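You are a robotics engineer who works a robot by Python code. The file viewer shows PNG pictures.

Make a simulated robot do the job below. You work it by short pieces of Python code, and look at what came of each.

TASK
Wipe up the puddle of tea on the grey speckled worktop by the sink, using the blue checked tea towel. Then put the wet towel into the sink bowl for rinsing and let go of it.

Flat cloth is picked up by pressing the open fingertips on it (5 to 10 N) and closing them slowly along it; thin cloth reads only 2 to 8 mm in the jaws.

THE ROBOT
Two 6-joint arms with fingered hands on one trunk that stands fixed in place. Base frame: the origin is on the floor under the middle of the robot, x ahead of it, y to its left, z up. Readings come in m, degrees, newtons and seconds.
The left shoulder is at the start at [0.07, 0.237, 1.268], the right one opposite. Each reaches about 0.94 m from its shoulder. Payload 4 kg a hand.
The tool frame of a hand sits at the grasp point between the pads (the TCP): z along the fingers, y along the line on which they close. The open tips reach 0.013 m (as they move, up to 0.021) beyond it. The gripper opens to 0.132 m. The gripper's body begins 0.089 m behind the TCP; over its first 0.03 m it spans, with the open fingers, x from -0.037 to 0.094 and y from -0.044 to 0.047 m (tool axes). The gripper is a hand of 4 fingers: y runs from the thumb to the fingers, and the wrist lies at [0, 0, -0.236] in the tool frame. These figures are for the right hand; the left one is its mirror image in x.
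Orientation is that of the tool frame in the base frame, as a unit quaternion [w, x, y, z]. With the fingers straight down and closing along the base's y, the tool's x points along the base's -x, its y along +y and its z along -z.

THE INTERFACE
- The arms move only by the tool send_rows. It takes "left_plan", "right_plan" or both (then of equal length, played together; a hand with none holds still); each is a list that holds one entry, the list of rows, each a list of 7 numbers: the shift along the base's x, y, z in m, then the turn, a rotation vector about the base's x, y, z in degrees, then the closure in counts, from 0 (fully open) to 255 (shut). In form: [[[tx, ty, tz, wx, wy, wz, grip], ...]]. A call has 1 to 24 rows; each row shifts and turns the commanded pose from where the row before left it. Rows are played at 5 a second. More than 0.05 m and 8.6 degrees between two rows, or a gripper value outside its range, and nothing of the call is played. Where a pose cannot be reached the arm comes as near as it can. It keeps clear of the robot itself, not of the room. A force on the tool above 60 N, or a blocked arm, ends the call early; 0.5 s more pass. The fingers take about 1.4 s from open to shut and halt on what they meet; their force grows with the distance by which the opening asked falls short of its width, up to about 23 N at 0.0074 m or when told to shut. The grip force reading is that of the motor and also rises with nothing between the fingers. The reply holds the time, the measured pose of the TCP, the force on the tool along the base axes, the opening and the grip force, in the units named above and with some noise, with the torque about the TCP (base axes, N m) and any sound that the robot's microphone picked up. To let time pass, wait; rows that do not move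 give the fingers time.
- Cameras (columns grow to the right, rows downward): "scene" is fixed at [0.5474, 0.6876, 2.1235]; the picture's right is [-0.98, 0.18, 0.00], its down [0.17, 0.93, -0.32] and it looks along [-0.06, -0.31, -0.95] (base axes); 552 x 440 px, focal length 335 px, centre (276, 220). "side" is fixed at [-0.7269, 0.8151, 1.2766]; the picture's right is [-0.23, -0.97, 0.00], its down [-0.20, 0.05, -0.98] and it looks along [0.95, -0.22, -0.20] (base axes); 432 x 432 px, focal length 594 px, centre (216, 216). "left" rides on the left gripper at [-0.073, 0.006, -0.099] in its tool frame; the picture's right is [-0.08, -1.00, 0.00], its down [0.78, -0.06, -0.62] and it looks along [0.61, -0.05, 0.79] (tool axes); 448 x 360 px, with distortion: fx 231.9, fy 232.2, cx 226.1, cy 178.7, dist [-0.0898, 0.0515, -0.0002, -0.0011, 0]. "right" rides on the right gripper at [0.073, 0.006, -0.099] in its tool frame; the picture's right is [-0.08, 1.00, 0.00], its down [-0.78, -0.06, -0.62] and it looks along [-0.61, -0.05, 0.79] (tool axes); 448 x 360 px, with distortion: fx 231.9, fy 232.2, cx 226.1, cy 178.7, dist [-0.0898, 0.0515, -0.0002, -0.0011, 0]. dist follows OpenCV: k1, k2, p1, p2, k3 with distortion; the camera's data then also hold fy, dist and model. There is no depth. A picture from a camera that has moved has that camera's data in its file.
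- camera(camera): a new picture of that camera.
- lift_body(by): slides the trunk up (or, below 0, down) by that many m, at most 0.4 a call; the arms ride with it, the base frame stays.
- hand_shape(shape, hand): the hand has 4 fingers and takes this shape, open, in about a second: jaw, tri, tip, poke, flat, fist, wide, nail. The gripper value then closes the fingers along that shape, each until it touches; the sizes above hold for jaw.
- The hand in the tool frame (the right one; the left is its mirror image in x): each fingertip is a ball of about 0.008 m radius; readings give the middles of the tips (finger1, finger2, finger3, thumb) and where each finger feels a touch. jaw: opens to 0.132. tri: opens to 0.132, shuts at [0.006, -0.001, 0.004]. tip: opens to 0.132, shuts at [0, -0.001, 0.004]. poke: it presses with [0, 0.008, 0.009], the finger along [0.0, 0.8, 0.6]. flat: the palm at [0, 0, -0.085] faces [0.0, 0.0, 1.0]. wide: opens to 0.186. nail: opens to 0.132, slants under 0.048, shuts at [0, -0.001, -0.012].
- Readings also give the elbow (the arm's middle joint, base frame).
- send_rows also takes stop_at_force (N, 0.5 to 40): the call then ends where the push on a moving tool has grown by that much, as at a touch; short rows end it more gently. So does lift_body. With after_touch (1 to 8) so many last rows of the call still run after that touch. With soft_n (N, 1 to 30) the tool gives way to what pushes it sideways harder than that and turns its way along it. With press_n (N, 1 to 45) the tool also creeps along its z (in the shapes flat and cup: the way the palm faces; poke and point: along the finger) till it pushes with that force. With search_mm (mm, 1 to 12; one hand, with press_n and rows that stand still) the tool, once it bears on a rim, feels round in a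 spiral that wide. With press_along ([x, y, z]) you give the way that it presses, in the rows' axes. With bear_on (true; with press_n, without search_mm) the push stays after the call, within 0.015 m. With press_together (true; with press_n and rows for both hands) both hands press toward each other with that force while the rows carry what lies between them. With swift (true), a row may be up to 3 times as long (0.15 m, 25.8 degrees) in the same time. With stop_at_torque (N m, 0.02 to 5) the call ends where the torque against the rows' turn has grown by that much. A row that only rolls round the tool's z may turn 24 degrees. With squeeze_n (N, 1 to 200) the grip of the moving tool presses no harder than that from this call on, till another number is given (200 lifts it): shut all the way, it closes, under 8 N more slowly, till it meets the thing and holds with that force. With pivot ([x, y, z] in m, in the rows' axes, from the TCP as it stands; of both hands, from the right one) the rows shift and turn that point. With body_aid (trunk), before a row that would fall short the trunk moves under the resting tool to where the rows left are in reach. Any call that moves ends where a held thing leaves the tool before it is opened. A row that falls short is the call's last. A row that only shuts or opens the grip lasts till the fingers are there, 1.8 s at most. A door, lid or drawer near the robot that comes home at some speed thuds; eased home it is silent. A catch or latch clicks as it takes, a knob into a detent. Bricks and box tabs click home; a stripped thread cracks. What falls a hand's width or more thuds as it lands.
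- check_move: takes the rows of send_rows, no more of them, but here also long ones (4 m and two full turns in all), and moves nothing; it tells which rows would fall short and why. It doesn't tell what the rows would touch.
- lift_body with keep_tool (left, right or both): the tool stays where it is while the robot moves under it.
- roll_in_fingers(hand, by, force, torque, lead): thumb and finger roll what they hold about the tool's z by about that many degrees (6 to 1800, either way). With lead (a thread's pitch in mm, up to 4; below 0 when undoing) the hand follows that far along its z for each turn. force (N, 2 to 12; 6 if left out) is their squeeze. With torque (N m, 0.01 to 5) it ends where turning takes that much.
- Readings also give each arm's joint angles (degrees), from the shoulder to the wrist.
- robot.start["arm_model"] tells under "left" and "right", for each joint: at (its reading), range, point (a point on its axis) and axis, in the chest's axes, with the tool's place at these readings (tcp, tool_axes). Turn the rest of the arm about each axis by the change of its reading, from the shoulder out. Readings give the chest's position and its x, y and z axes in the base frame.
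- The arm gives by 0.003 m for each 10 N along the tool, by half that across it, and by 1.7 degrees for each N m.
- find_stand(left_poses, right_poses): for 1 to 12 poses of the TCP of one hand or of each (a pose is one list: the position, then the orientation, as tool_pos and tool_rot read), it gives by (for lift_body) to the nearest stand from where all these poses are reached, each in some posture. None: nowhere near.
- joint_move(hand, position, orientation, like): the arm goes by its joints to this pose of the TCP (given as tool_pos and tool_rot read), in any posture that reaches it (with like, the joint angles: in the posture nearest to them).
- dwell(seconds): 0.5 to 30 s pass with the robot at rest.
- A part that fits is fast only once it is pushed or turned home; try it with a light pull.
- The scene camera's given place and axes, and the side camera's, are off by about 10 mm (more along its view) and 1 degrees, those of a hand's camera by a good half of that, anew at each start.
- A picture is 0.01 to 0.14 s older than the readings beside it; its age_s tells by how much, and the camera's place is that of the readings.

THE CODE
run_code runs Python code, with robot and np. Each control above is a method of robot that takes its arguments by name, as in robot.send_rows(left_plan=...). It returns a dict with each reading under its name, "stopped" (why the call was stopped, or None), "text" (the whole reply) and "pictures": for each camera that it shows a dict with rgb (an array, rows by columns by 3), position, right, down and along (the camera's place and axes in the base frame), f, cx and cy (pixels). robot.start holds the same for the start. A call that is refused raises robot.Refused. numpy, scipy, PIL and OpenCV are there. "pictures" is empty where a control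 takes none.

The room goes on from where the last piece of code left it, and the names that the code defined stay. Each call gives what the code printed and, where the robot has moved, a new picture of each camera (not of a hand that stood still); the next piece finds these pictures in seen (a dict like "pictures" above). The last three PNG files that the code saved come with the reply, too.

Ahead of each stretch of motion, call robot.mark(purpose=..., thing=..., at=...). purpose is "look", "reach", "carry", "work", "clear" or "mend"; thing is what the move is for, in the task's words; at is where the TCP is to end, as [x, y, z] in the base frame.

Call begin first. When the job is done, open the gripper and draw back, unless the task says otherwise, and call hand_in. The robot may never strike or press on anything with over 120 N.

Request:
begin()

```text
The code runs in /workdir/runs/start0.
t: 0.0
left_tool_pos: [0.4768, 0.5049, 1.2033]
left_tool_rot: [0.0, 0.0, 1.0, 0.0]
left_contact_force: [0.3, 0.1, 0.1]
left_moment: [-0.03, 0.01, -0.01]
left_opening: 0.1319
left_grip_force: 0.1
left_shape: jaw
left_fingertips: [[-0.0238, 0.0744, 0.0052], [-0.0002, 0.0741, 0.0056], [0.0226, 0.0733, 0.0047], [-0.0003, -0.0756, 0.0034]]
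left_joint angles: [-9.0, 131.2, 0.0, 95.8, -49.6, 77.2, -85.5]
left_elbow: [0.1375, 0.5057, 1.4981]
right_tool_pos: [0.3312, -0.3323, 1.1102]
right_tool_rot: [0.0, 0.001, 1.0, 0.0]
right_contact_force: [-0.6, 0.0, -0.9]
right_moment: [-0.01, 0.01, -0.01]
right_opening: 0.1321
right_grip_force: 0.0
right_shape: jaw
right_fingertips: [[0.0229, 0.0744, 0.0045], [-0.0003, 0.0733, 0.0051], [-0.0231, 0.0743, 0.0054], [-0.0001, -0.0755, 0.0039]]
right_joint angles: [5.7, 119.7, 0.0, 141.7, 113.9, -71.0, -43.8]
right_elbow: [0.0821, -0.5486, 1.4472]
trunk travel left (down, up): [-0.75, 0.19]
chest position: [0.0006, -0.0, 1.2674]
chest axes: [[1.0, 0.0, -0.0003], [0.0, 1.0, 0.0], [0.0003, 0.0, 1.0]]
at 0 s; pictures: scene, right, left, side
```

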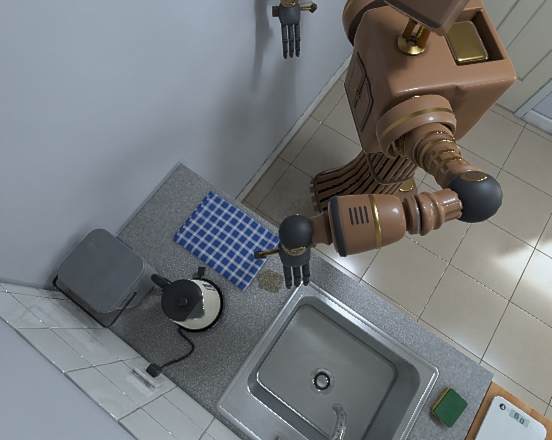

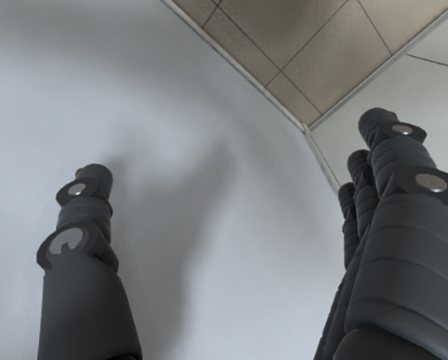

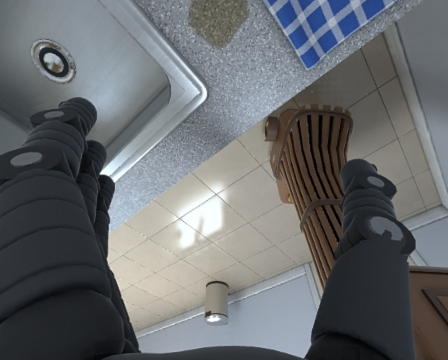

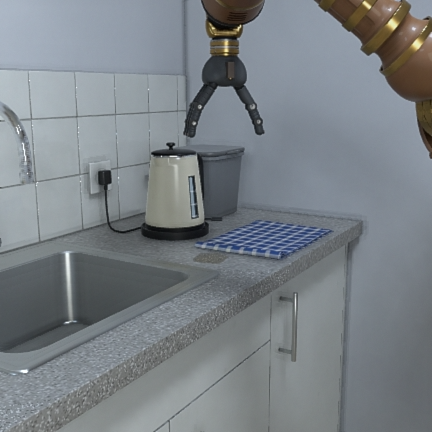

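```python
import cv2, numpy as np
from PIL import Image
S=robot.start
print(S.keys())
for k,v in S['pictures'].items():
    print(k,{a:b for a,b in v.items() if a!='rgb'})
def up(img,box,s,name):
    x0,y0,x1,y1=box
    im=Image.fromarray(img[y0:y1,x0:x1]).resize(((x1-x0)*s,(y1-y0)*s),Image.BICUBIC)
    im.save(name)
P=S['pictures']
up(P['scene']['rgb'],(130,150,370,390),4,'a.png')
up(P['side']['rgb'],(120,130,380,330),4,'b.png')
up(P['left']['rgb'],(0,0,448,360),2,'c.png')
print(S['arm_model'])
```

```text
dict_keys(['stopped', 'text', 't', 'left_tool_pos', 'left_tool_rot', 'left_contact_force', 'left_moment', 'left_opening', 'left_grip_force', 'left_shape', 'left_fingertips', 'left_joint angles', 'left_elbow', 'right_tool_pos', 'right_tool_rot', 'right_contact_force', 'right_moment', 'right_opening', 'right_grip_force', 'right_shape', 'right_fingertips', 'right_joint angles', 'right_elbow', 'trunk travel left (down, up)', 'chest position', 'chest axes', 'pictures', 'arm_model'])
scene {'position': array([0.5474, 0.6876, 2.1235]), 'right': array([-0.9845,  0.1754,  0.    ]), 'down': array([ 0.1663,  0.9335, -0.3178]), 'along': array([-0.0557, -0.3128, -0.9482]), 'f': 335.0, 'cx': 276.0, 'cy': 220.0, 'age_s': 0.079}
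right {'position': array([ 0.2578, -0.3269,  1.2107]), 'right': array([7.950e-02, 9.968e-01, 1.000e-04]), 'down': array([ 0.785 , -0.0627,  0.6163]), 'along': array([ 0.6143, -0.0489, -0.7875]), 'f': 231.9, 'cx': 226.1, 'cy': 178.7, 'fy': 232.2, 'dist': array([-0.0898,  0.0515, -0.0002, -0.0011,  0.    ]), 'model': 'radial', 'age_s': 0.037}
left {'position': array([0.5483, 0.5092, 1.3021]), 'right': array([ 0.0778, -0.997 ,  0.0017]), 'down': array([-0.7854, -0.0602,  0.6162]), 'along': array([-0.6141, -0.0492, -0.7876]), 'f': 231.9, 'cx': 226.1, 'cy': 178.7, 'fy': 232.2, 'dist': array([-0.0898,  0.0515, -0.0002, -0.0011,  0.    ]), 'model': 'radial', 'age_s': 0.019}
side {'position': array([-0.7269,  0.8151,  1.2766]), 'right': array([-0.2281, -0.9736,  0.    ]), 'down': array([-0.198 ,  0.0464, -0.9791]), 'along': array([ 0.9533, -0.2234, -0.2034]), 'f': 593.5, 'cx': 216.0, 'cy': 216.0, 'age_s': 0.046}
{'left': {'at': [-9.03, 131.24, 0.0, 95.79, -49.6, 77.18, -85.54], 'range': [[-66.0, 170.0], [-23.0, 147.0], [0.0, 0.0], [2.0, 144.0], [-164.0, 164.0], [-115.0, 115.0], [-172.0, 172.0]], 'point': [[0.0697, 0.1637, 0.0003], [0.0697, 0.2367, 0.0003], [0.0808, 0.3175, 0.0703], [0.1376, 0.5061, 0.2288], [0.2502, 0.5212, 0.2243], [0.476, 0.5036, 0.1728], [0.476, 0.5036, 0.1178]], 'axis': [[0.0, -1.0, 0.0], [0.9877, 0.0, -0.1567], [0.0, 0.0, 0.0], [-0.1178, 0.6593, -0.7426], [-0.9722, 0.0758, 0.2216], [0.0778, 0.997, 0.0001], [-0.0003, 0.0, 1.0]], 'slides': [False, False, False, False, False, False, False], 'tcp': [0.4761, 0.5036, -0.0635], 'tool_axes': [[-1.0, -0.0001, -0.0003], [-0.0001, 1.0, 0.0], [0.0003, 0.0, -1.0]]}, 'right': {'at': [5.71, 119.65, 0.0, 141.74, 113.88, -71.02, -43.81], 'range': [[-66.0, 170.0], [-23.0, 147.0], [0.0, 0.0], [2.0, 144.0], [-164.0, 164.0], [-115.0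, 115.0], [-172.0, 172.0]], 'point': [[0.0697, -0.1638, 0.0003], [0.0697, -0.2368, 0.0003], [0.0644, -0.3302, 0.0532], [0.0831, -0.5482, 0.1798], [0.1782, -0.4905, 0.1563], [0.3303, -0.3319, 0.0808], [0.3303, -0.3319, 0.0258]], 'axis': [[0.0, -1.0, 0.0], [-0.995, 0.0, -0.0997], [0.0, 0.0, 0.0], [-0.0866, 0.4947, 0.8647], [0.6548, 0.6824, -0.3248], [0.7216, -0.6923, 0.0002], [0.0004, 0.0002, -1.0]], 'slides': [False, False, False, False, False, False, False], 'tcp': [0.3304, -0.3319, -0.1555], 'tool_axes': [[-1.0, 0.0001, -0.0004], [0.0001, 1.0, 0.0002], [0.0004, 0.0002, -1.0]]}}
at 0 s; pictures: a.png, b.png, c.png
```

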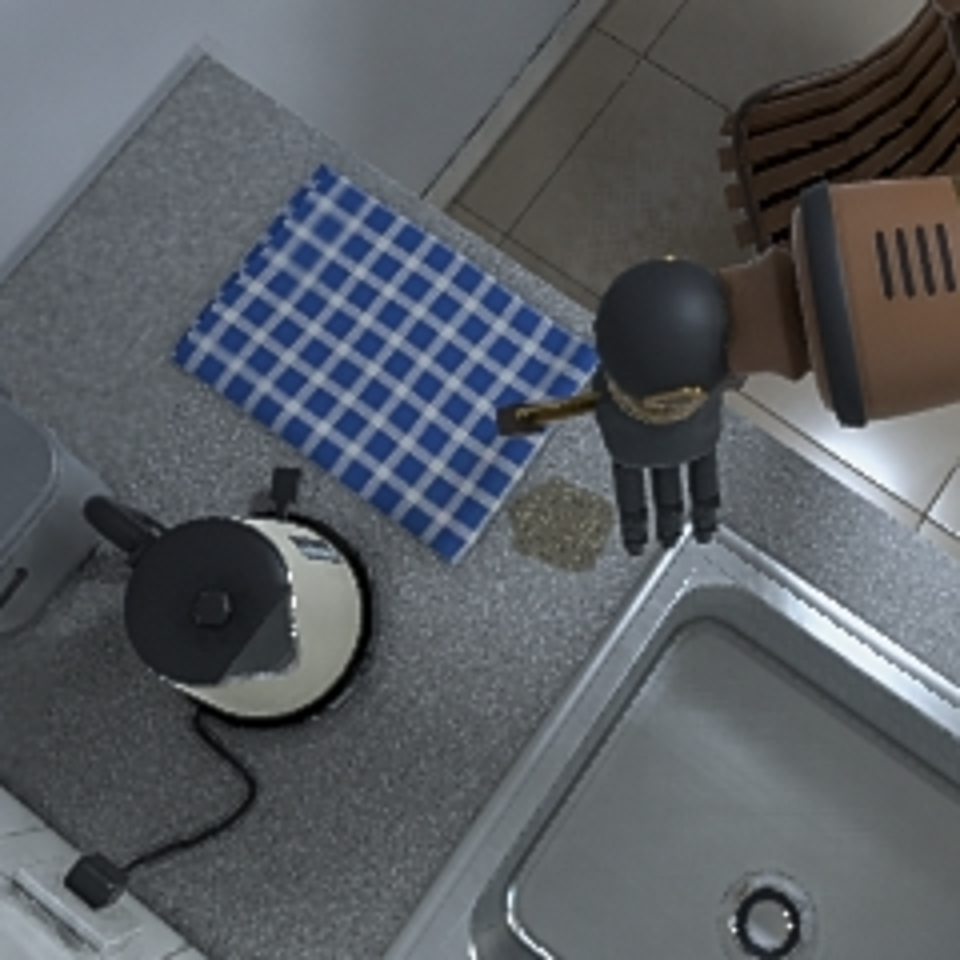

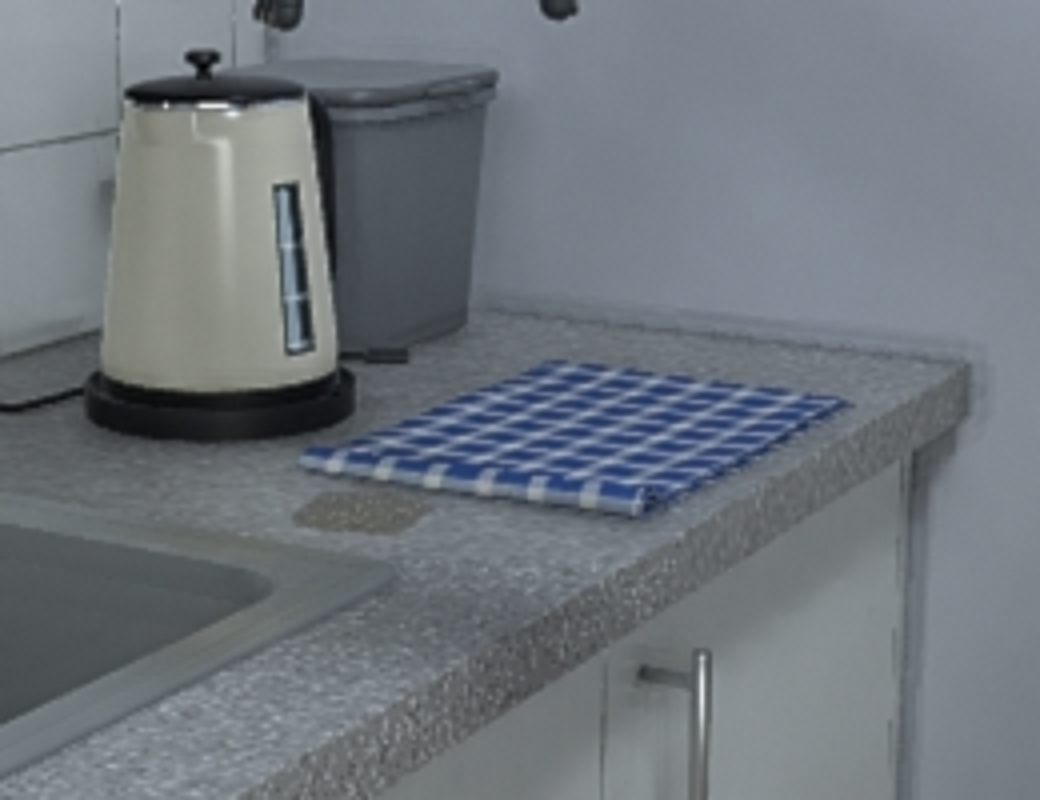

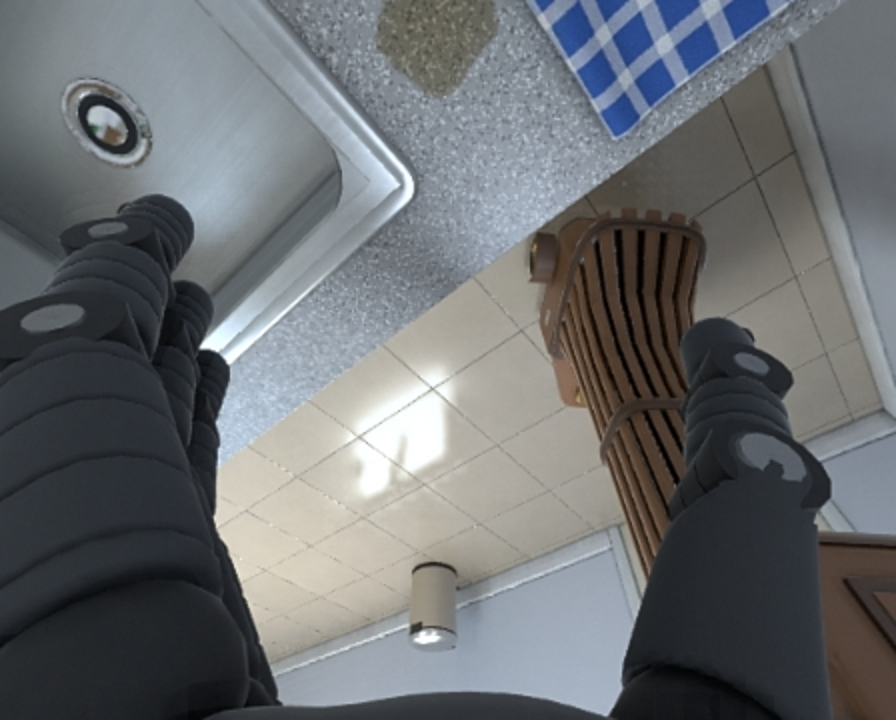

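```python
def ray(c,u,v):
    if 'dist' in c:
        K=np.array([[c['f'],0,c['cx']],[0,c['fy'],c['cy']],[0,0,1]])
        x,y=cv2.undistortPoints(np.array([[[u,v]]],float),K,np.array(c['dist']))[0,0]
    else:
        x=(u-c['cx'])/c['f'];y=(v-c['cy'])/c['f']
    d=np.array(c['along'])+x*np.array(c['right'])+y*np.array(c['down'])
    return np.array(c['position']),d/np.linalg.norm(d)
def onz(c,u,v,z):
    o,d=ray(c,u,v);return o+d*(z-o[2])/d[2]
def tri(rs):
    A=np.zeros((3,3));b=np.zeros(3)
    for o,d in rs:
        M=np.eye(3)-np.outer(d,d);A+=M;b+=M@o
    p=np.linalg.solve(A,b)
    return p,[round(float(np.linalg.norm(np.cross(p-o,d))),4) for o,d in rs]
def proj(c,p):
    q=np.array(p)-c['position'];q=np.array([q@c['right'],q@c['down'],q@c['along']])
    x,y=q[0]/q[2],q[1]/q[2]
    if 'dist' in c:
        k1,k2,p1,p2,k3=c['dist'];r2=x*x+y*y;s=1+k1*r2+k2*r2*r2
        x,y=x*s+2*p1*x*y+p2*(r2+2*x*x),y*s+p1*(r2+2*y*y)+2*p2*x*y
        return np.array([c['cx']+c['f']*x,c['cy']+c['fy']*y])
    return np.array([c['cx']+c['f']*x,c['cy']+c['f']*y])
np.set_printoptions(precision=4,suppress=True)
sc=lambda u,v:ray(P['scene'],130+u/4-.5,150+v/4-.5)
sd=lambda u,v:ray(P['side'],120+u/4-.5,130+v/4-.5)
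lf=lambda u,v:ray(P['left'],u/2-.5,v/2-.5)
F={'A':[sc(323,165),sd(848,400)],'B':[sc(173,357),sd(548,360)],'C':[sc(453,562),sd(300,460)],
'D':[sc(605,348),sd(645,498),lf(617,137)],'pud':[sc(562,523),sd(360,512),lf(436,35)],'sinkc':[sc(695,525),sd(395,572),lf(413,187)],
'corner':[sc(205,55),sd(968,362)],'knob':[sc(211,607),sd(203,53)],'sw':[sc(286,483),sd(387,352)],'drain':[sc(768,922),lf(107,122)]}
for k,v in F.items(): print(k,*tri(v))
print(tri([sc(562,523),lf(436,35)]),tri([sd(360,512),lf(436,35)]))
print(tri([sd(645,505),lf(617,137)]))
```

```text
A [0.712  0.1442 0.9221] [0.0155, 0.0155]
B [0.8691 0.3091 0.9225] [0.0124, 0.0124]
C [0.6402 0.5375 0.9178] [0.0105, 0.0105]
D [0.4767 0.3744 0.9285] [0.015, 0.011, 0.0042]
pud [0.5359 0.5209 0.9132] [0.0115, 0.0132, 0.0043]
sinkc [0.422  0.5351 0.9115] [0.0036, 0.0059, 0.0027]
corner [0.815  0.0044 0.9206] [0.0159, 0.0159]
knob [0.7953 0.5692 1.1512] [0.0101, 0.0101]
sw [0.772  0.4508 0.9543] [0.0122, 0.0122]
drain [0.4142 0.8852 0.7453] [0.0047, 0.0047]
(array([0.5363, 0.518 , 0.9743]), [0.0018, 0.0018]) (array([0.5336, 0.5268, 0.9122]), [0.0078, 0.0078])
(array([0.4795, 0.3806, 0.9232]), [0.0042, 0.0042])
at 0 s; pictures: none, as the robot has not moved
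```

```python
from scipy.spatial.transform import Rotation as R
def Rq(q): return R.from_quat([q[1],q[2],q[3],q[0]])
def tips(r,h): return np.array(r[h+'_tool_pos'])+Rq(r[h+'_tool_rot']).apply(np.array(r[h+'_fingertips']))
TL,TR=tips(S,'left'),tips(S,'right')
for t in list(TL)+list(TR): print(t,proj(P['scene'],t),proj(P['side'],t))
def crop(img,box,s,gam=0.6):
    x0,y0,x1,y1=box
    a=(255*(img[y0:y1,x0:x1]/255.)**gam).astype(np.uint8)
    return np.array(Image.fromarray(a).resize(((x1-x0)*s,(y1-y0)*s),Image.BICUBIC))
Image.fromarray(np.hstack([crop(P['scene']['rgb'],(270,250,320,300),10),crop(P['scene']['rgb'],(265,15,315,65),10)])).save('a.png')
Image.fromarray(crop(P['side']['rgb'],(175,95,275,145),10)).save('b.png')
up(P['scene']['rgb'],(200,260,460,440),4,'c.png')
```

```text
[0.5006 0.5793 1.1981] [285.9255 287.8877] [191.8456 131.1413]
[0.477  0.579  1.1977] [294.3866 286.2635] [194.1707 132.0463]
[0.4542 0.5782 1.1986] [302.5275 284.4516] [196.7439 132.3051]
[0.4771 0.4293 1.1999] [284.3376 234.1978] [263.9633 129.9379]
[ 0.3084 -0.2579  1.1057] [294.2509  62.5439] [596.3729 174.853 ]
[ 0.3316 -0.259   1.1051] [288.1968  63.2821] [587.7795 173.6977]
[ 0.3544 -0.258   1.1048] [282.3432  64.3819] [578.8458 172.4983]
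[ 0.3311 -0.4078  1.1063] [281.2734  33.2881] [643.9574 171.1448]
at 0 s; pictures: a.png, b.png, c.png
```

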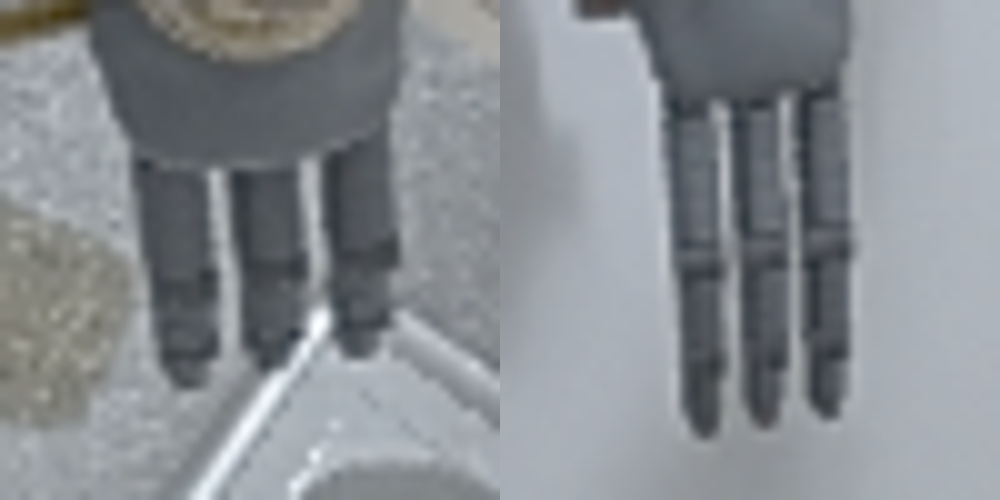

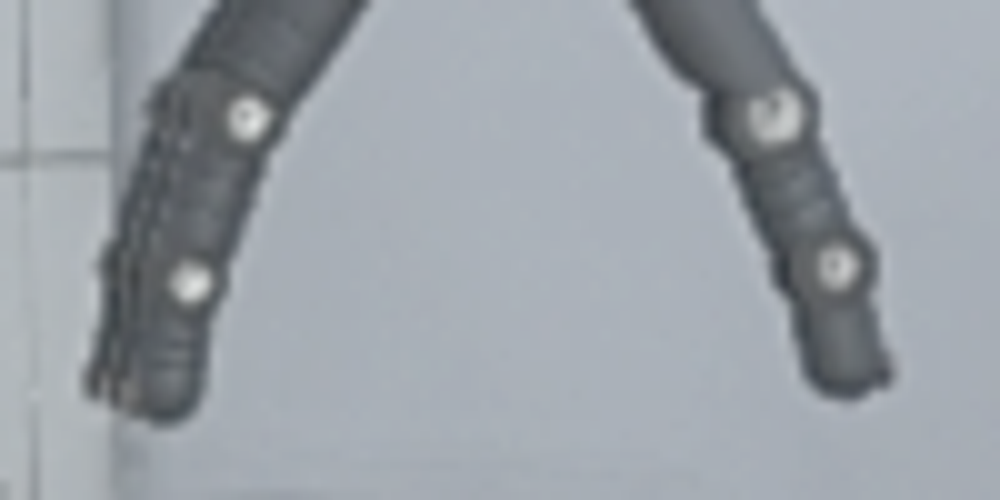

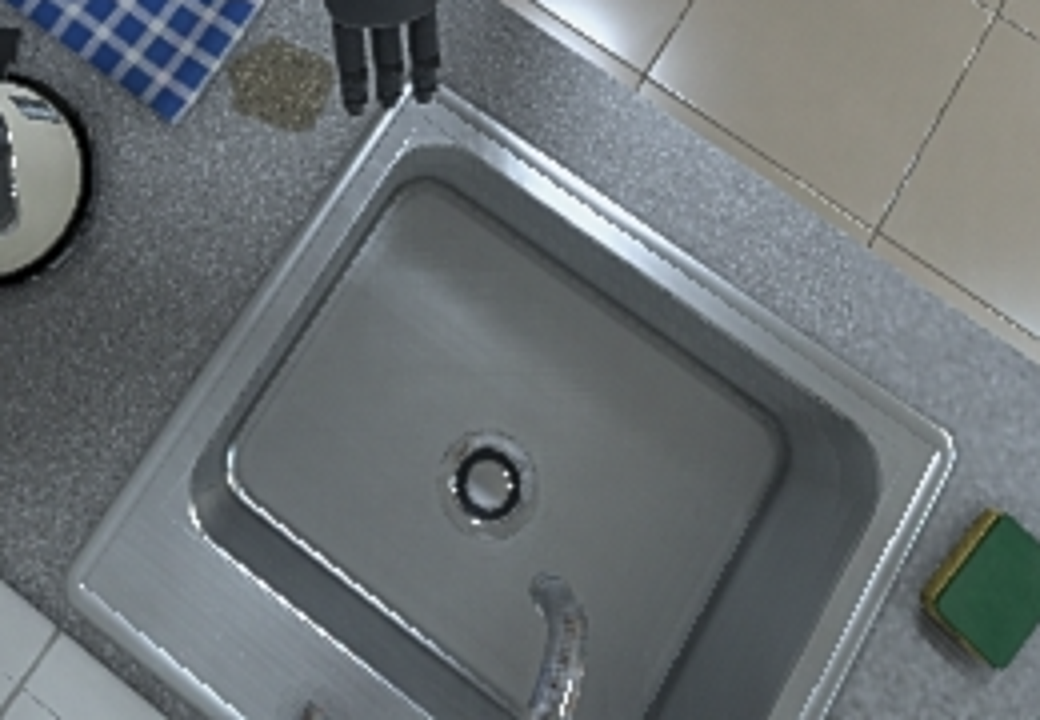

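```python
from scipy.optimize import least_squares
def adj(c,x):
    c=dict(c);r=R.from_rotvec(x[3:6])
    c['position']=c['position']+x[:3]
    for k in('right','down','along'):c[k]=r.apply(c[k])
    return c
a=lambda u,v:('scene',130+u/4-.5,150+v/4-.5)
b=lambda u,v:('side',120+u/4-.5,130+v/4-.5)
l=lambda u,v:('left',u/2-.5,v/2-.5)
OB={'A':[a(323,165),b(848,400)],'B':[a(173,357),b(548,360)],'C':[a(453,562),b(300,460)],
'D':[b(645,503),l(617,137)],'pud':[a(562,523),b(360,512),l(436,35)],'sinkc':[a(695,522),b(395,572),l(413,187)],
'corner':[a(205,55),b(968,362)],'knob':[a(211,607),b(203,53)],'sw':[a(286,483),b(387,352)],'drain':[a(768,922),l(107,122)]}
known=[(TL[0],'scene',288.0,285.9),(TL[1],'scene',296.2,284.3),(TL[2],'scene',305.2,282.7),
(TR[0],'scene',297.1,54.6),(TR[1],'scene',291.0,55.4),(TR[2],'scene',284.9,56.4),
(TL[2],'side',191.2,133.3),(TL[3],'side',258.8,130.8)]
names=list(OB);cams=['scene','side','left']
def res(x):
    C={c:adj(P[c],x[6*i:6*i+6]) for i,c in enumerate(cams)}
    X=x[18:].reshape(-1,3);r=[]
    for n,p in zip(names,X):
        for c,u,v in OB[n]: r+=list((proj(C[c],p)-[u,v])/(1.5 if n in('pud','sinkc','corner') else 0.8))
    for p,c,u,v in known: r+=list((proj(C[c],p)-[u,v])/0.7)
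    for i,c in enumerate(cams):
        k=0.6 if c=='left' else 1
        r+=list(x[6*i:6*i+3]/(0.008*k))+list(x[6*i+3:6*i+6]/(0.012*k))
    z=dict(zip(names,X[:,2]))
    r+=[(z['A']-z['B'])/.002,(z['A']-z['C'])/.003,(z['C']-z['D'])/.002,(z['C']-z['pud']-.004)/.003,(z['corner']-z['pud'])/.003]
    return np.array(r)
x0=np.r_[np.zeros(18),np.concatenate([tri([ray(P[c],u,v) for c,u,v in OB[n]])[0] for n in names])]
s=least_squares(res,x0);X=dict(zip(names,s.x[18:].reshape(-1,3)))
print(s.cost,s.x[:18].reshape(3,6))
for n in names:print(n,X[n])
CX={c:s.x[6*i:6*i+6] for i,c in enumerate(cams)}
C={c:adj(P[c],CX[c]) for c in cams}
def projN(c,p):
    q=p-c['position'];q=np.stack([q@c['right'],q@c['down'],q@c['along']],-1)
    x,y=q[...,0]/q[...,2],q[...,1]/q[...,2]
    if 'dist' in c:
        k1,k2,p1,p2,k3=c['dist'];r2=x*x+y*y;s=1+k1*r2+k2*r2*r2
        x,y=x*s+2*p1*x*y+p2*(r2+2*x*x),y*s+p1*(r2+2*y*y)+2*p2*x*y
    return c['cx']+c['f']*x,c['cy']+c.get('fy',c['f'])*y
def top(c,z,xr=(0.0,1.0),yr=(0.1,1.2),res=0.001,grid=0.1,gam=0.8):
    xs=np.arange(xr[1],xr[0],-res);ys=np.arange(yr[1],yr[0],-res)
    p=np.stack(np.broadcast_arrays(xs[:,None],ys[None,:],z),-1)
    u,v=projN(c,p)
    im=cv2.remap((255*(c['rgb']/255.)**gam).astype(np.uint8),u.astype(np.float32),v.astype(np.float32),cv2.INTER_CUBIC)
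    if grid:
      for x in np.arange(np.ceil(xr[0]/grid)*grid,xr[1],grid):
        r=int((xr[1]-x)/res);cv2.line(im,(0,r),(im.shape[1],r),(255,255,0),1);cv2.putText(im,'x%.2f'%x,(2,r-2),0,.45,(255,0,0),1)
      for y in np.arange(np.ceil(yr[0]/grid)*grid,yr[1],grid):
        r=int((yr[1]-y)/res);cv2.line(im,(r,0),(r,im.shape[0]),(255,255,0),1);cv2.putText(im,'y%.2f'%y,(r+2,12),0,.45,(255,0,0),1)
    return im
Z=X['pud'][2]
Image.fromarray(top(C['scene'],Z)).save('a.png')
Image.fromarray(top(C['left'],Z,(0.3,0.7),(0.2,0.8),0.0006,.05)).save('b.png')
```

```text
11.204813769190158 [[-0.001  -0.0118 -0.0166  0.0157 -0.0065  0.0042]
 [ 0.0007 -0.0027 -0.0006  0.0045 -0.0031 -0.0072]
 [ 0.0043  0.0002  0.0019 -0.0007 -0.0015  0.005 ]]
A [0.7136 0.1462 0.919 ]
B [0.8707 0.3089 0.9199]
C [0.6438 0.5367 0.9195]
D [0.4831 0.374  0.9212]
pud [0.5376 0.5202 0.9147]
sinkc [0.427  0.5321 0.9115]
corner [0.8162 0.006  0.9146]
knob [0.7949 0.5662 1.1534]
sw [0.7739 0.4503 0.9546]
drain [0.4188 0.8931 0.7352]
at 0 s; pictures: a.png, b.png
```

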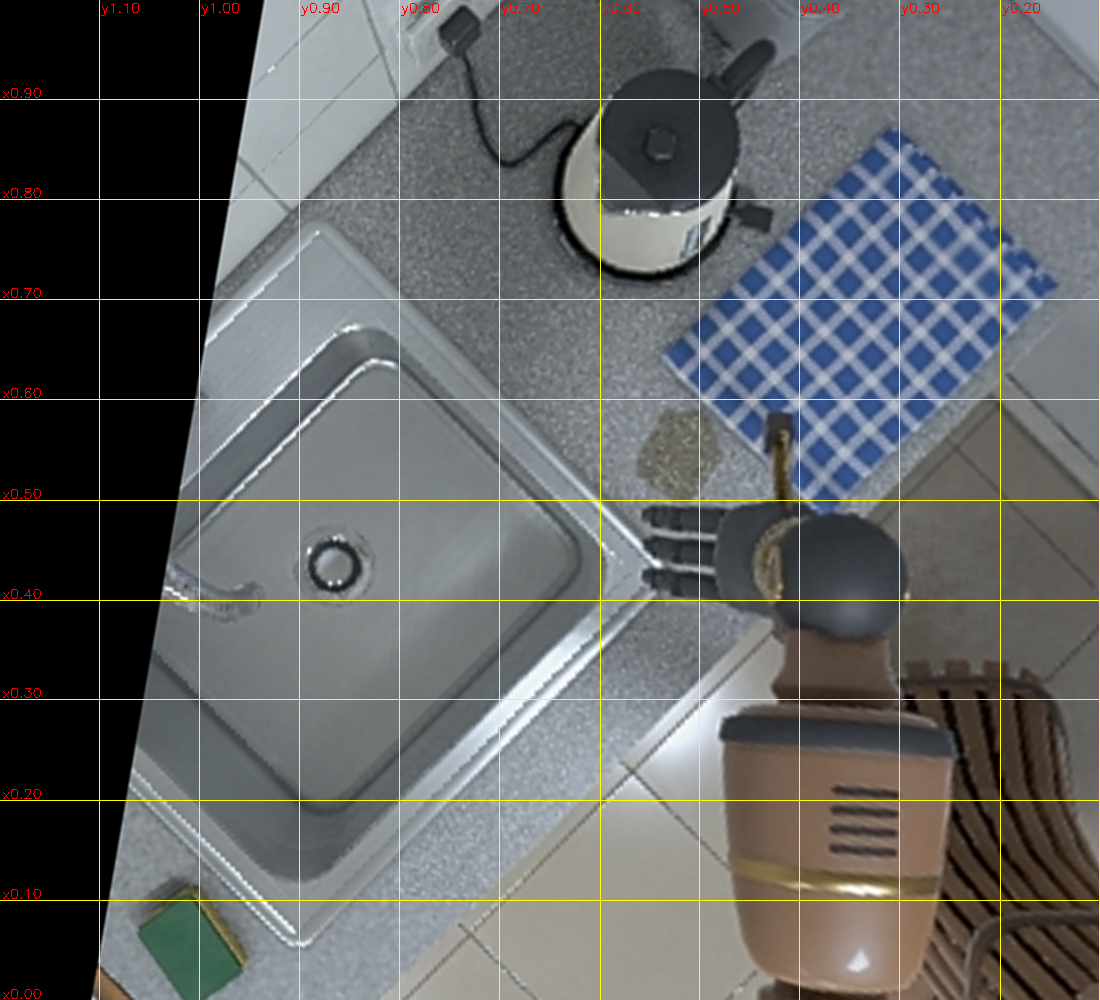

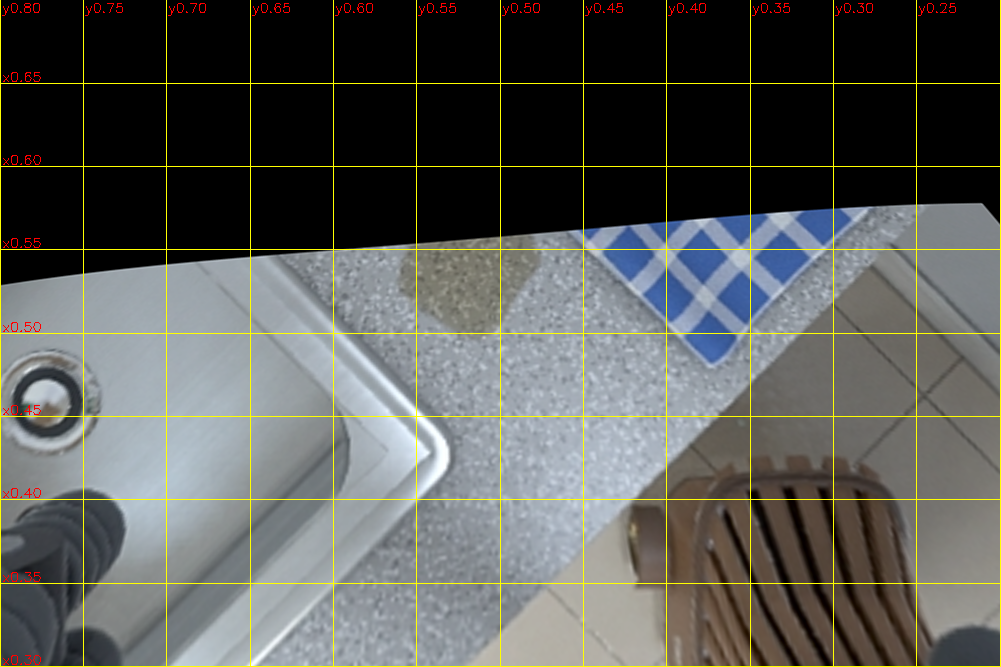

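```python
def avg(cam,n=8):
    ps=[robot.camera(camera=cam)['pictures'][cam] for i in range(n)]
    c=dict(ps[-1]);c['rgb']=np.mean([p['rgb'].astype(float) for p in ps],0).round().astype(np.uint8)
    return adj(c,CX[cam]) if cam in('scene','side') else c
sc0=avg('scene');sd0=avg('side')
U=np.array([-1,1,0])/2**.5;V=np.array([1,1,0])/2**.5
W=lambda u,v,z:u*U+v*V+np.array([0,0,z])
uv=lambda p:np.array([np.dot(p,U),np.dot(p,V),p[2]])
def topuv(c,z=0.915,ur=(-0.45,0.65),vr=(0.55,1.2),res=0.001,grid=0.1,gam=0.8):
    us=np.arange(ur[1],ur[0],-res);vs=np.arange(vr[1],vr[0],-res)
    p=us[None,:,None]*U+vs[:,None,None]*V+np.array([0,0,z])
    a_,b_=projN(c,p)
    im=cv2.remap((255*(c['rgb']/255.)**gam).astype(np.uint8),a_.astype(np.float32),b_.astype(np.float32),cv2.INTER_CUBIC)
    if grid:
      for x in np.arange(np.ceil(vr[0]/grid)*grid,vr[1],grid):
        r=int((vr[1]-x)/res);cv2.line(im,(0,r),(im.shape[1],r),(255,255,0),1);cv2.putText(im,'v%.2f'%x,(2,r-2),0,.45,(255,0,0),1)
      for y in np.arange(np.ceil(ur[0]/grid)*grid,ur[1],grid):
        r=int((ur[1]-y)/res);cv2.line(im,(r,0),(r,im.shape[0]),(255,255,0),1);cv2.putText(im,'u%.2f'%y,(r+2,12),0,.45,(255,0,0),1)
    return im
Image.fromarray(topuv(sc0)).save('a.png')
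Image.fromarray(crop(sd0['rgb'],(185,210,340,275),7,0.8)).save('b.png')
Image.fromarray(crop(sd0['rgb'],(0,80,230,400),3,0.8)).save('c.png')
p,e=tri([ray(sc0,336.5,406),ray(sd0,27,182)]);print('spout',p,uv(p),e)
for n in names:print(n,uv(X[n]))
```

```text
spout [0.4273 0.8992 1.1165] [0.3337 0.938  1.1165] [0.001, 0.001]
A [-0.4013  0.608   0.919 ]
B [-0.3972  0.8341  0.9199]
C [-0.0757  0.8348  0.9195]
D [-0.0772  0.6061  0.9212]
pud [-0.0124  0.748   0.9147]
sinkc [0.0743 0.6782 0.9115]
corner [-0.5729  0.5814  0.9146]
knob [-0.1618  0.9624  1.1534]
sw [-0.2288  0.8657  0.9546]
drain [0.3354 0.9277 0.7352]
at 0 s; pictures: a.png, b.png, c.png
```

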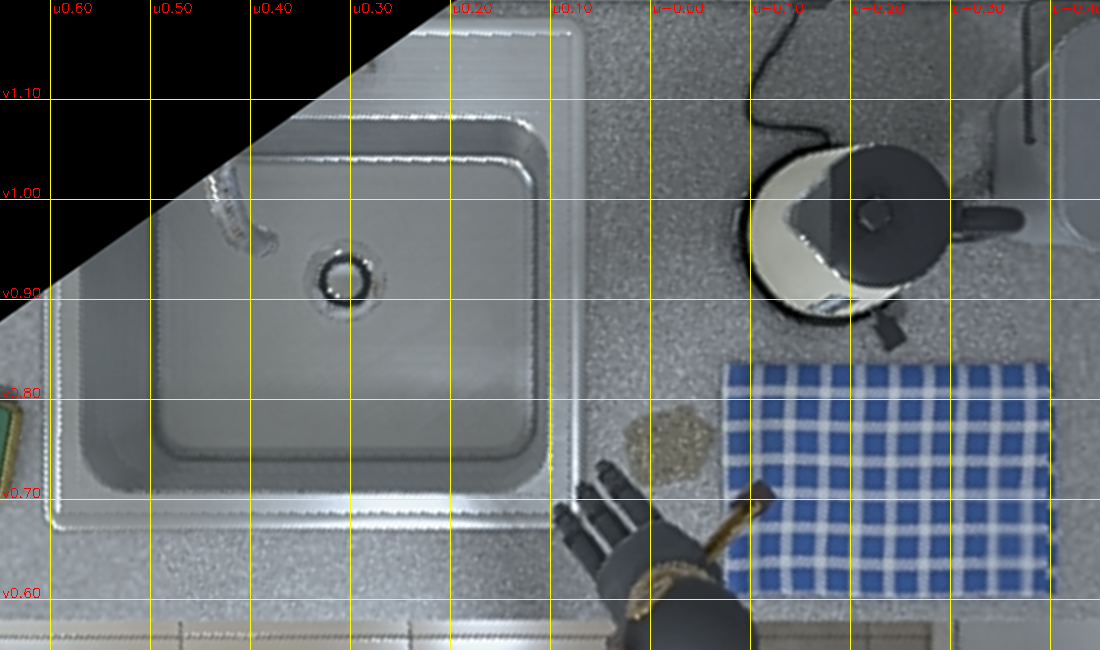

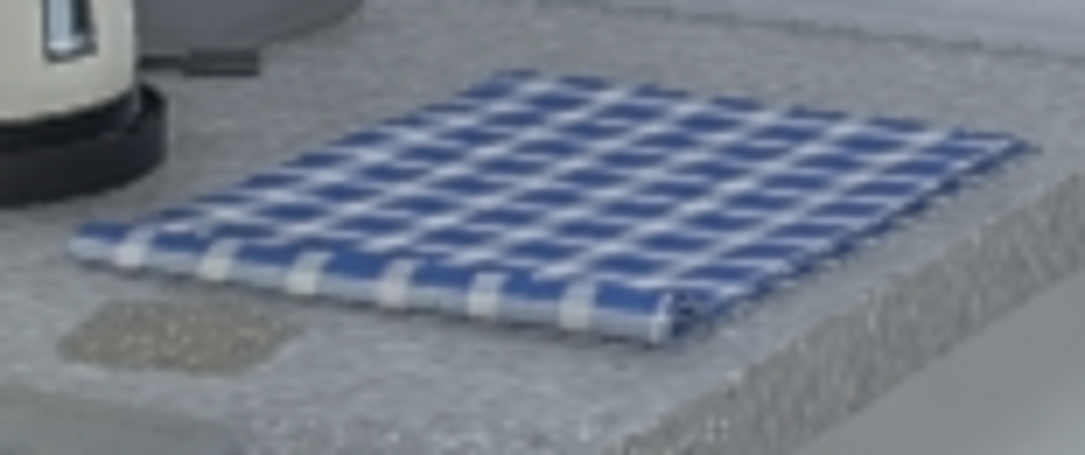

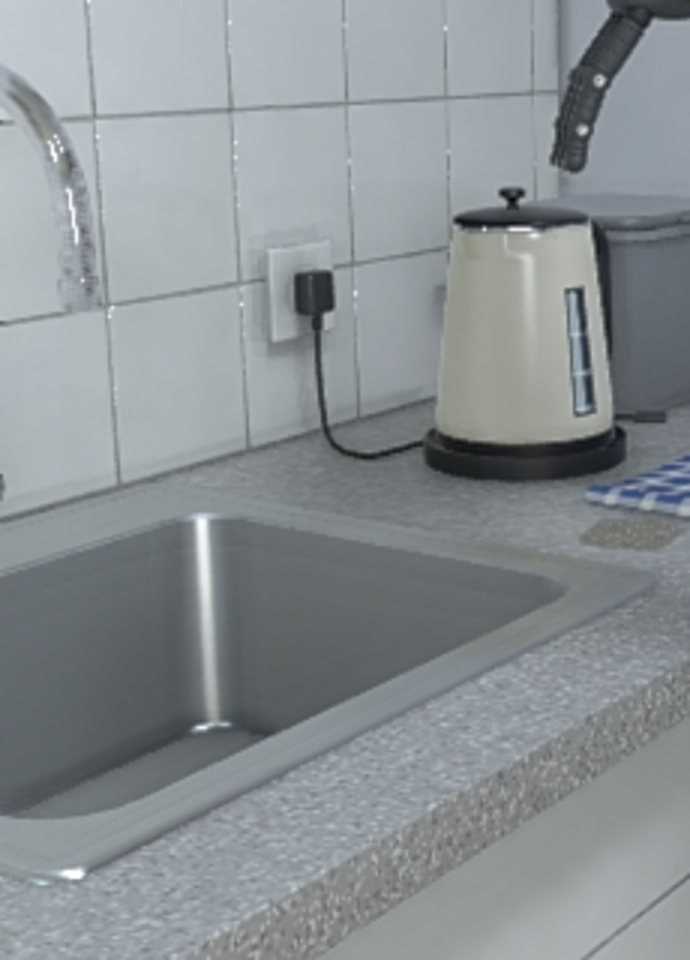

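```python
import inspect
cmd={'p':np.array(S['left_tool_pos']),'yaw':0.0,'g':0}
def rows_to(path,p0=None,yaw0=None):
    p=cmd['p'] if p0 is None else p0; y=cmd['yaw'] if yaw0 is None else yaw0;out=[]
    for q,yy,g in path:
        out.append([*map(float,np.array(q)-p),0.,0.,float(yy-y),int(round(g))]);p=np.array(q);y=yy
    return out
for yaw,yaw2 in((-45,-45),(-45,-20),(45,45)):
    path=[(W(-.19,.72,.96),yaw,0),(W(-.19,.72,.93),yaw,0),(W(0.02,.75,.93),yaw,0),(W(-0.02,.75,1.25),yaw,0),(W(.28,.82,1.25),yaw2,0),(W(.28,.82,.83),yaw2,0)]
    r=robot.check_move(left_plan=[rows_to(path)]);print(yaw,yaw2,r['text'][:700]);print()
```

```text
-45 -45 left hand would fall short: row 1, 2, 3, 6 (row 1: joint 2 at its end (1 is at the shoulder); short by 0.169 m and 23.0 degrees; another posture of the arm reaches the last pose; with body_aid the robot looks for a place from which the rows are in reach)
left fingertips at the last pose, as now bent (base frame): [[0.45, 0.813, 0.825], [0.434, 0.829, 0.825], [0.418, 0.845, 0.825], [0.328, 0.723, 0.826]]

-45 -20 left hand would fall short: row 1, 2, 3, 6 (row 1: joint 2 at its end (1 is at the shoulder); short by 0.169 m and 23.0 degrees; another posture of the arm reaches the last pose; with body_aid the robot looks for a place from which the rows are in reach)
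left fingertips at the last pose, as now bent (base frame): [[0.428, 0.838, 0.825], [0.407, 0.846, 0.825], [0.385, 0.854, 0.825], [0.356, 0.705, 0.826]]

45 45 left hand would fall short: row 1, 2, 3, 6 (row 1: joint 2 at its end (1 is at the shoulder); short by 0.169 m and 23.0 degrees; another posture of the arm reaches the last pose; with body_aid the robot looks for a place from which the rows are in reach)
left fingertips at the last pose, as now bent (base frame): [[0.345, 0.845, 0.825], [0.329, 0.829, 0.825], [0.313, 0.813, 0.825], [0.435, 0.723, 0.826]]
at 0 s; pictures: scene, side
```

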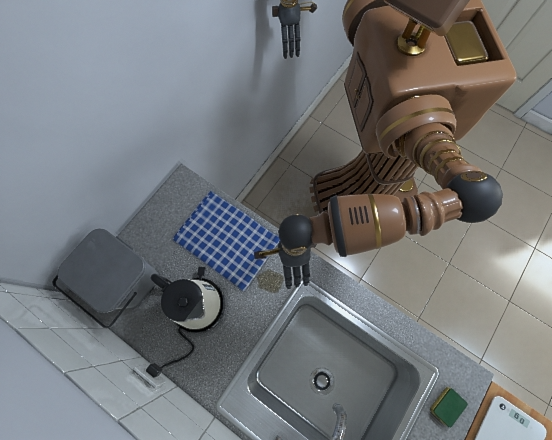

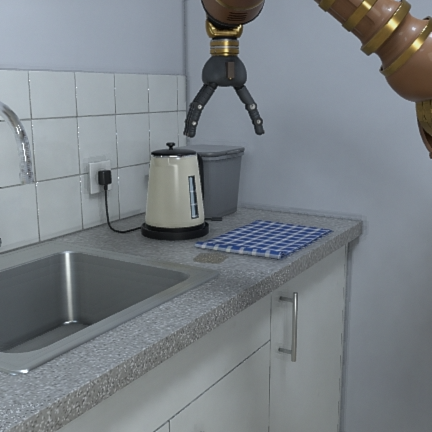

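```python
M=S['arm_model']['left'];at=np.array(M['at']);rng=np.array(M['range']);pts=np.array(M['point']);axs=np.array(M['axis'])
def fk(q,cz=1.2674):
    Rm=np.eye(3);t=np.zeros(3);J=[]
    for i in range(7):
        J.append(Rm@pts[i]+t)
        if i==2: continue
        r=R.from_rotvec(axs[i]/np.linalg.norm(axs[i])*np.radians(q[i]-at[i])).as_matrix()
        t=Rm@(pts[i]-r@pts[i])+t;Rm=Rm@r
    o=np.array([0.0006,0,cz])
    return Rm@np.array(M['tcp'])+t+o,Rm@np.array(M['tool_axes']).T,np.array(J)+o
R0=Rq([0,0,1,0])
def Ry(yaw):return R.from_euler('z',yaw,degrees=True)*R0
idx=[0,1,3,4,5,6]
def ik(p,Rt,q0,cz=1.2674):
    def f(x):
        q=np.zeros(7);q[idx]=x;a_,b_,_=fk(q,cz)
        return np.r_[a_-p,0.3*(R.from_matrix(b_)*Rt.inv()).as_rotvec()]
    s=least_squares(f,np.array(q0)[idx],method='lm');q=np.zeros(7);q[idx]=(s.x+180)%360-180
    return q,np.linalg.norm(s.fun)
def marg(q):return np.min(np.minimum(q-rng[:,0],rng[:,1]-q)[idx])
poses=[(W(-.19,.72,.93),-45),(W(0.02,.75,.93),-45),(W(-0.02,.75,1.25),-45),(W(.28,.82,1.25),-45),(W(.28,.82,.85),-45)]
for dz in(0,-.15,-.2,-.25,-.3,-.35):
    print('dz',dz)
    for p,y in poses:
        q,e=ik(p,Ry(y),at,1.2674+dz);print('  ',q.round(0),round(e,4),round(marg(q)),fk(q,1.2674+dz)[2][3].round(2))
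rs=np.random.default_rng(0)
for p,y in poses:
    sol={}
    for i in range(60):
        q,e=ik(p,Ry(y),rs.uniform(rng[:,0],rng[:,1]))
        if e<1e-4 and marg(q)>0: sol[tuple(q.round(0))]=fk(q)[2][3].round(2)
    print(p,sol)
qq=lambda Rt:[float(x) for x in np.roll(Rt.as_quat(),1)]
print(robot.find_stand(left_poses=[[*map(float,p),*qq(Ry(y))] for p,y in poses])['text'])
```

```text
dz 0
   [ -63.  163.    0.   74.  -11.   43. -142.] 0.0 -16 [0.39 0.34 1.4 ]
   [ -49.  131.    0.   87.  -46.   43. -138.] 0.0 16 [0.27 0.51 1.4 ]
   [ -23.  144.    0.   75.  -34.   79. -144.] 0.0 3 [0.21 0.45 1.52]
   [  80.   64.    0.   50. -167.  134.  171.] 0.0 -19 [0.23 0.56 1.27]
   [   6.   69.    0.   55. -111.   83. -168.] 0.0 4 [0.11 0.57 1.14]
dz -0.15
   [ -47.  163.    0.   76.  -14.   57. -140.] 0.0 -16 [0.34 0.34 1.33]
   [ -28.  129.    0.   89.  -50.   63. -136.] 0.0 18 [0.2  0.51 1.3 ]
   [ -25.  152.    0.   49.  -25.  101. -153.] 0.0 -5 [0.24 0.4  1.39]
   [-32. 132.   0.  10. -45. 115. 169.] 0.0185 0 [0.22 0.5  1.3 ]
   [  -6.   90.    0.   62.  -87.   86. -163.] 0.0056 9 [0.1  0.6  1.11]
dz -0.2
   [ -43.  163.    0.   74.  -14.   63. -140.] 0.0 -16 [0.33 0.34 1.3 ]
   [ -23.  131.    0.   87.  -48.   69. -137.] 0.0 16 [0.19 0.51 1.27]
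   [ -32.  155.    0.   31.  -23.  113. -158.] 0.0 -8 [0.27 0.39 1.33]
   [-29. 134.   0.  10. -48. 117. 169.] 0.0408 -2 [0.22 0.49 1.27]
   [   3.   90.    0.   62.  -92.   94. -163.] 0.0062 9 [0.1  0.6  1.07]
dz -0.25
   [ -40.  164.    0.   70.  -13.   69. -141.] 0.0 -17 [0.32 0.34 1.26]
   [ -20.  134.    0.   84.  -45.   74. -139.] 0.0 13 [0.18 0.5  1.24]
   [ -40.  157.    0.   10.  -22.  124. -163.] 0.0172 -10 [0.31 0.37 1.25]
   [-26. 137.   0.  10. -49. 118. 170.] 0.0653 -3 [0.21 0.48 1.24]
   [  12.   90.    0.   63.  -96.  101. -163.] 0.0017 9 [0.1  0.6  1.02]
dz -0.3
   [ -38.  165.    0.   66.  -12.   76. -141.] 0.0 -18 [0.31 0.33 1.22]
   [ -18.  137.    0.   80.  -41.   79. -142.] 0.0 10 [0.18 0.48 1.21]
   [ -36.  159.    0.   10.  -23.  125. -163.] 0.0461 -12 [0.29 0.37 1.22]
   [-23. 139.   0.  10. -51. 118. 170.] 0.0918 -3 [0.2  0.47 1.21]
   [   1.  102.    0.   61.  -80.   97. -164.] 0.0 8 [0.1  0.59 1.04]
dz -0.35
   [ -37.  166.    0.   59.  -11.   83. -142.] 0.0 -19 [0.3  0.32 1.18]
   [ -17.  140.    0.   74.  -38.   85. -145.] 0.0 7 [0.18 0.47 1.17]
   [ -33.  160.    0.   10.  -24.  125. -163.] 0.0768 -13 [0.28 0.36 1.18]
   [-21. 142.   0.  10. -52. 119. 170.] 0.1201 -4 [0.2  0.46 1.17]
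   [  -4.  109.    0.   56.  -71.   97. -167.] 0.0 5 [0.11 0.57 1.03]
[0.6435 0.3748 0.93  ] {}
[0.5162 0.5445 0.93  ] {(np.float64(23.0), np.float64(49.0), np.float64(0.0), np.float64(87.0), np.float64(48.0), np.float64(-111.0), np.float64(42.0)): array([0.19, 0.51, 1.06]), (np.float64(-49.0), np.float64(131.0), np.float64(0.0), np.float64(87.0), np.float64(-46.0), np.float64(43.0), np.float64(-138.0)): array([0.27, 0.51, 1.4 ]), (np.float64(-49.0), np.float64(131.0), np.float64(0.0), np.float64(87.0), np.float64(134.0), np.float64(-43.0), np.float64(42.0)): array([0.27, 0.51, 1.4 ]), (np.float64(23.0), np.float64(49.0), np.float64(0.0), np.float64(87.0), np.float64(-132.0), np.float64(111.0), np.float64(-137.0)): array([0.19, 0.51, 1.06])}
[0.5445 0.5162 1.25  ] {(np.float64(-23.0), np.float64(144.0), np.float64(0.0), np.float64(75.0), np.float64(146.0), np.float64(-79.0), np.float64(36.0)): array([0.21, 0.45, 1.52]), (np.float64(-23.0), np.float64(144.0), np.float64(0.0), np.float64(75.0), np.float64(-34.0), np.float64(79.0), np.float64(-144.0)): array([0.21, 0.45, 1.52])}
[0.3818 0.7778 1.25  ] {(np.float64(-9.0), np.float64(116.0), np.float64(0.0), np.float64(50.0), np.float64(116.0), np.float64(-99.0), np.float64(9.0)): array([0.13, 0.56, 1.42]), (np.float64(-9.0), np.float64(116.0), np.float64(0.0), np.float64(50.0), np.float64(-64.0), np.float64(99.0), np.float64(-171.0)): array([0.13, 0.56, 1.42])}
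[0.3818 0.7778 0.85  ] {(np.float64(6.0), np.float64(69.0), np.float64(0.0), np.float64(55.0), np.float64(69.0), np.float64(-83.0), np.float64(12.0)): array([0.11, 0.57, 1.14]), (np.float64(6.0), np.float64(69.0), np.float64(0.0), np.float64(55.0), np.float64(-111.0), np.float64(83.0), np.float64(-168.0)): array([0.11, 0.57, 1.14])}
by: None
at 0 s; pictures: scene, side
```

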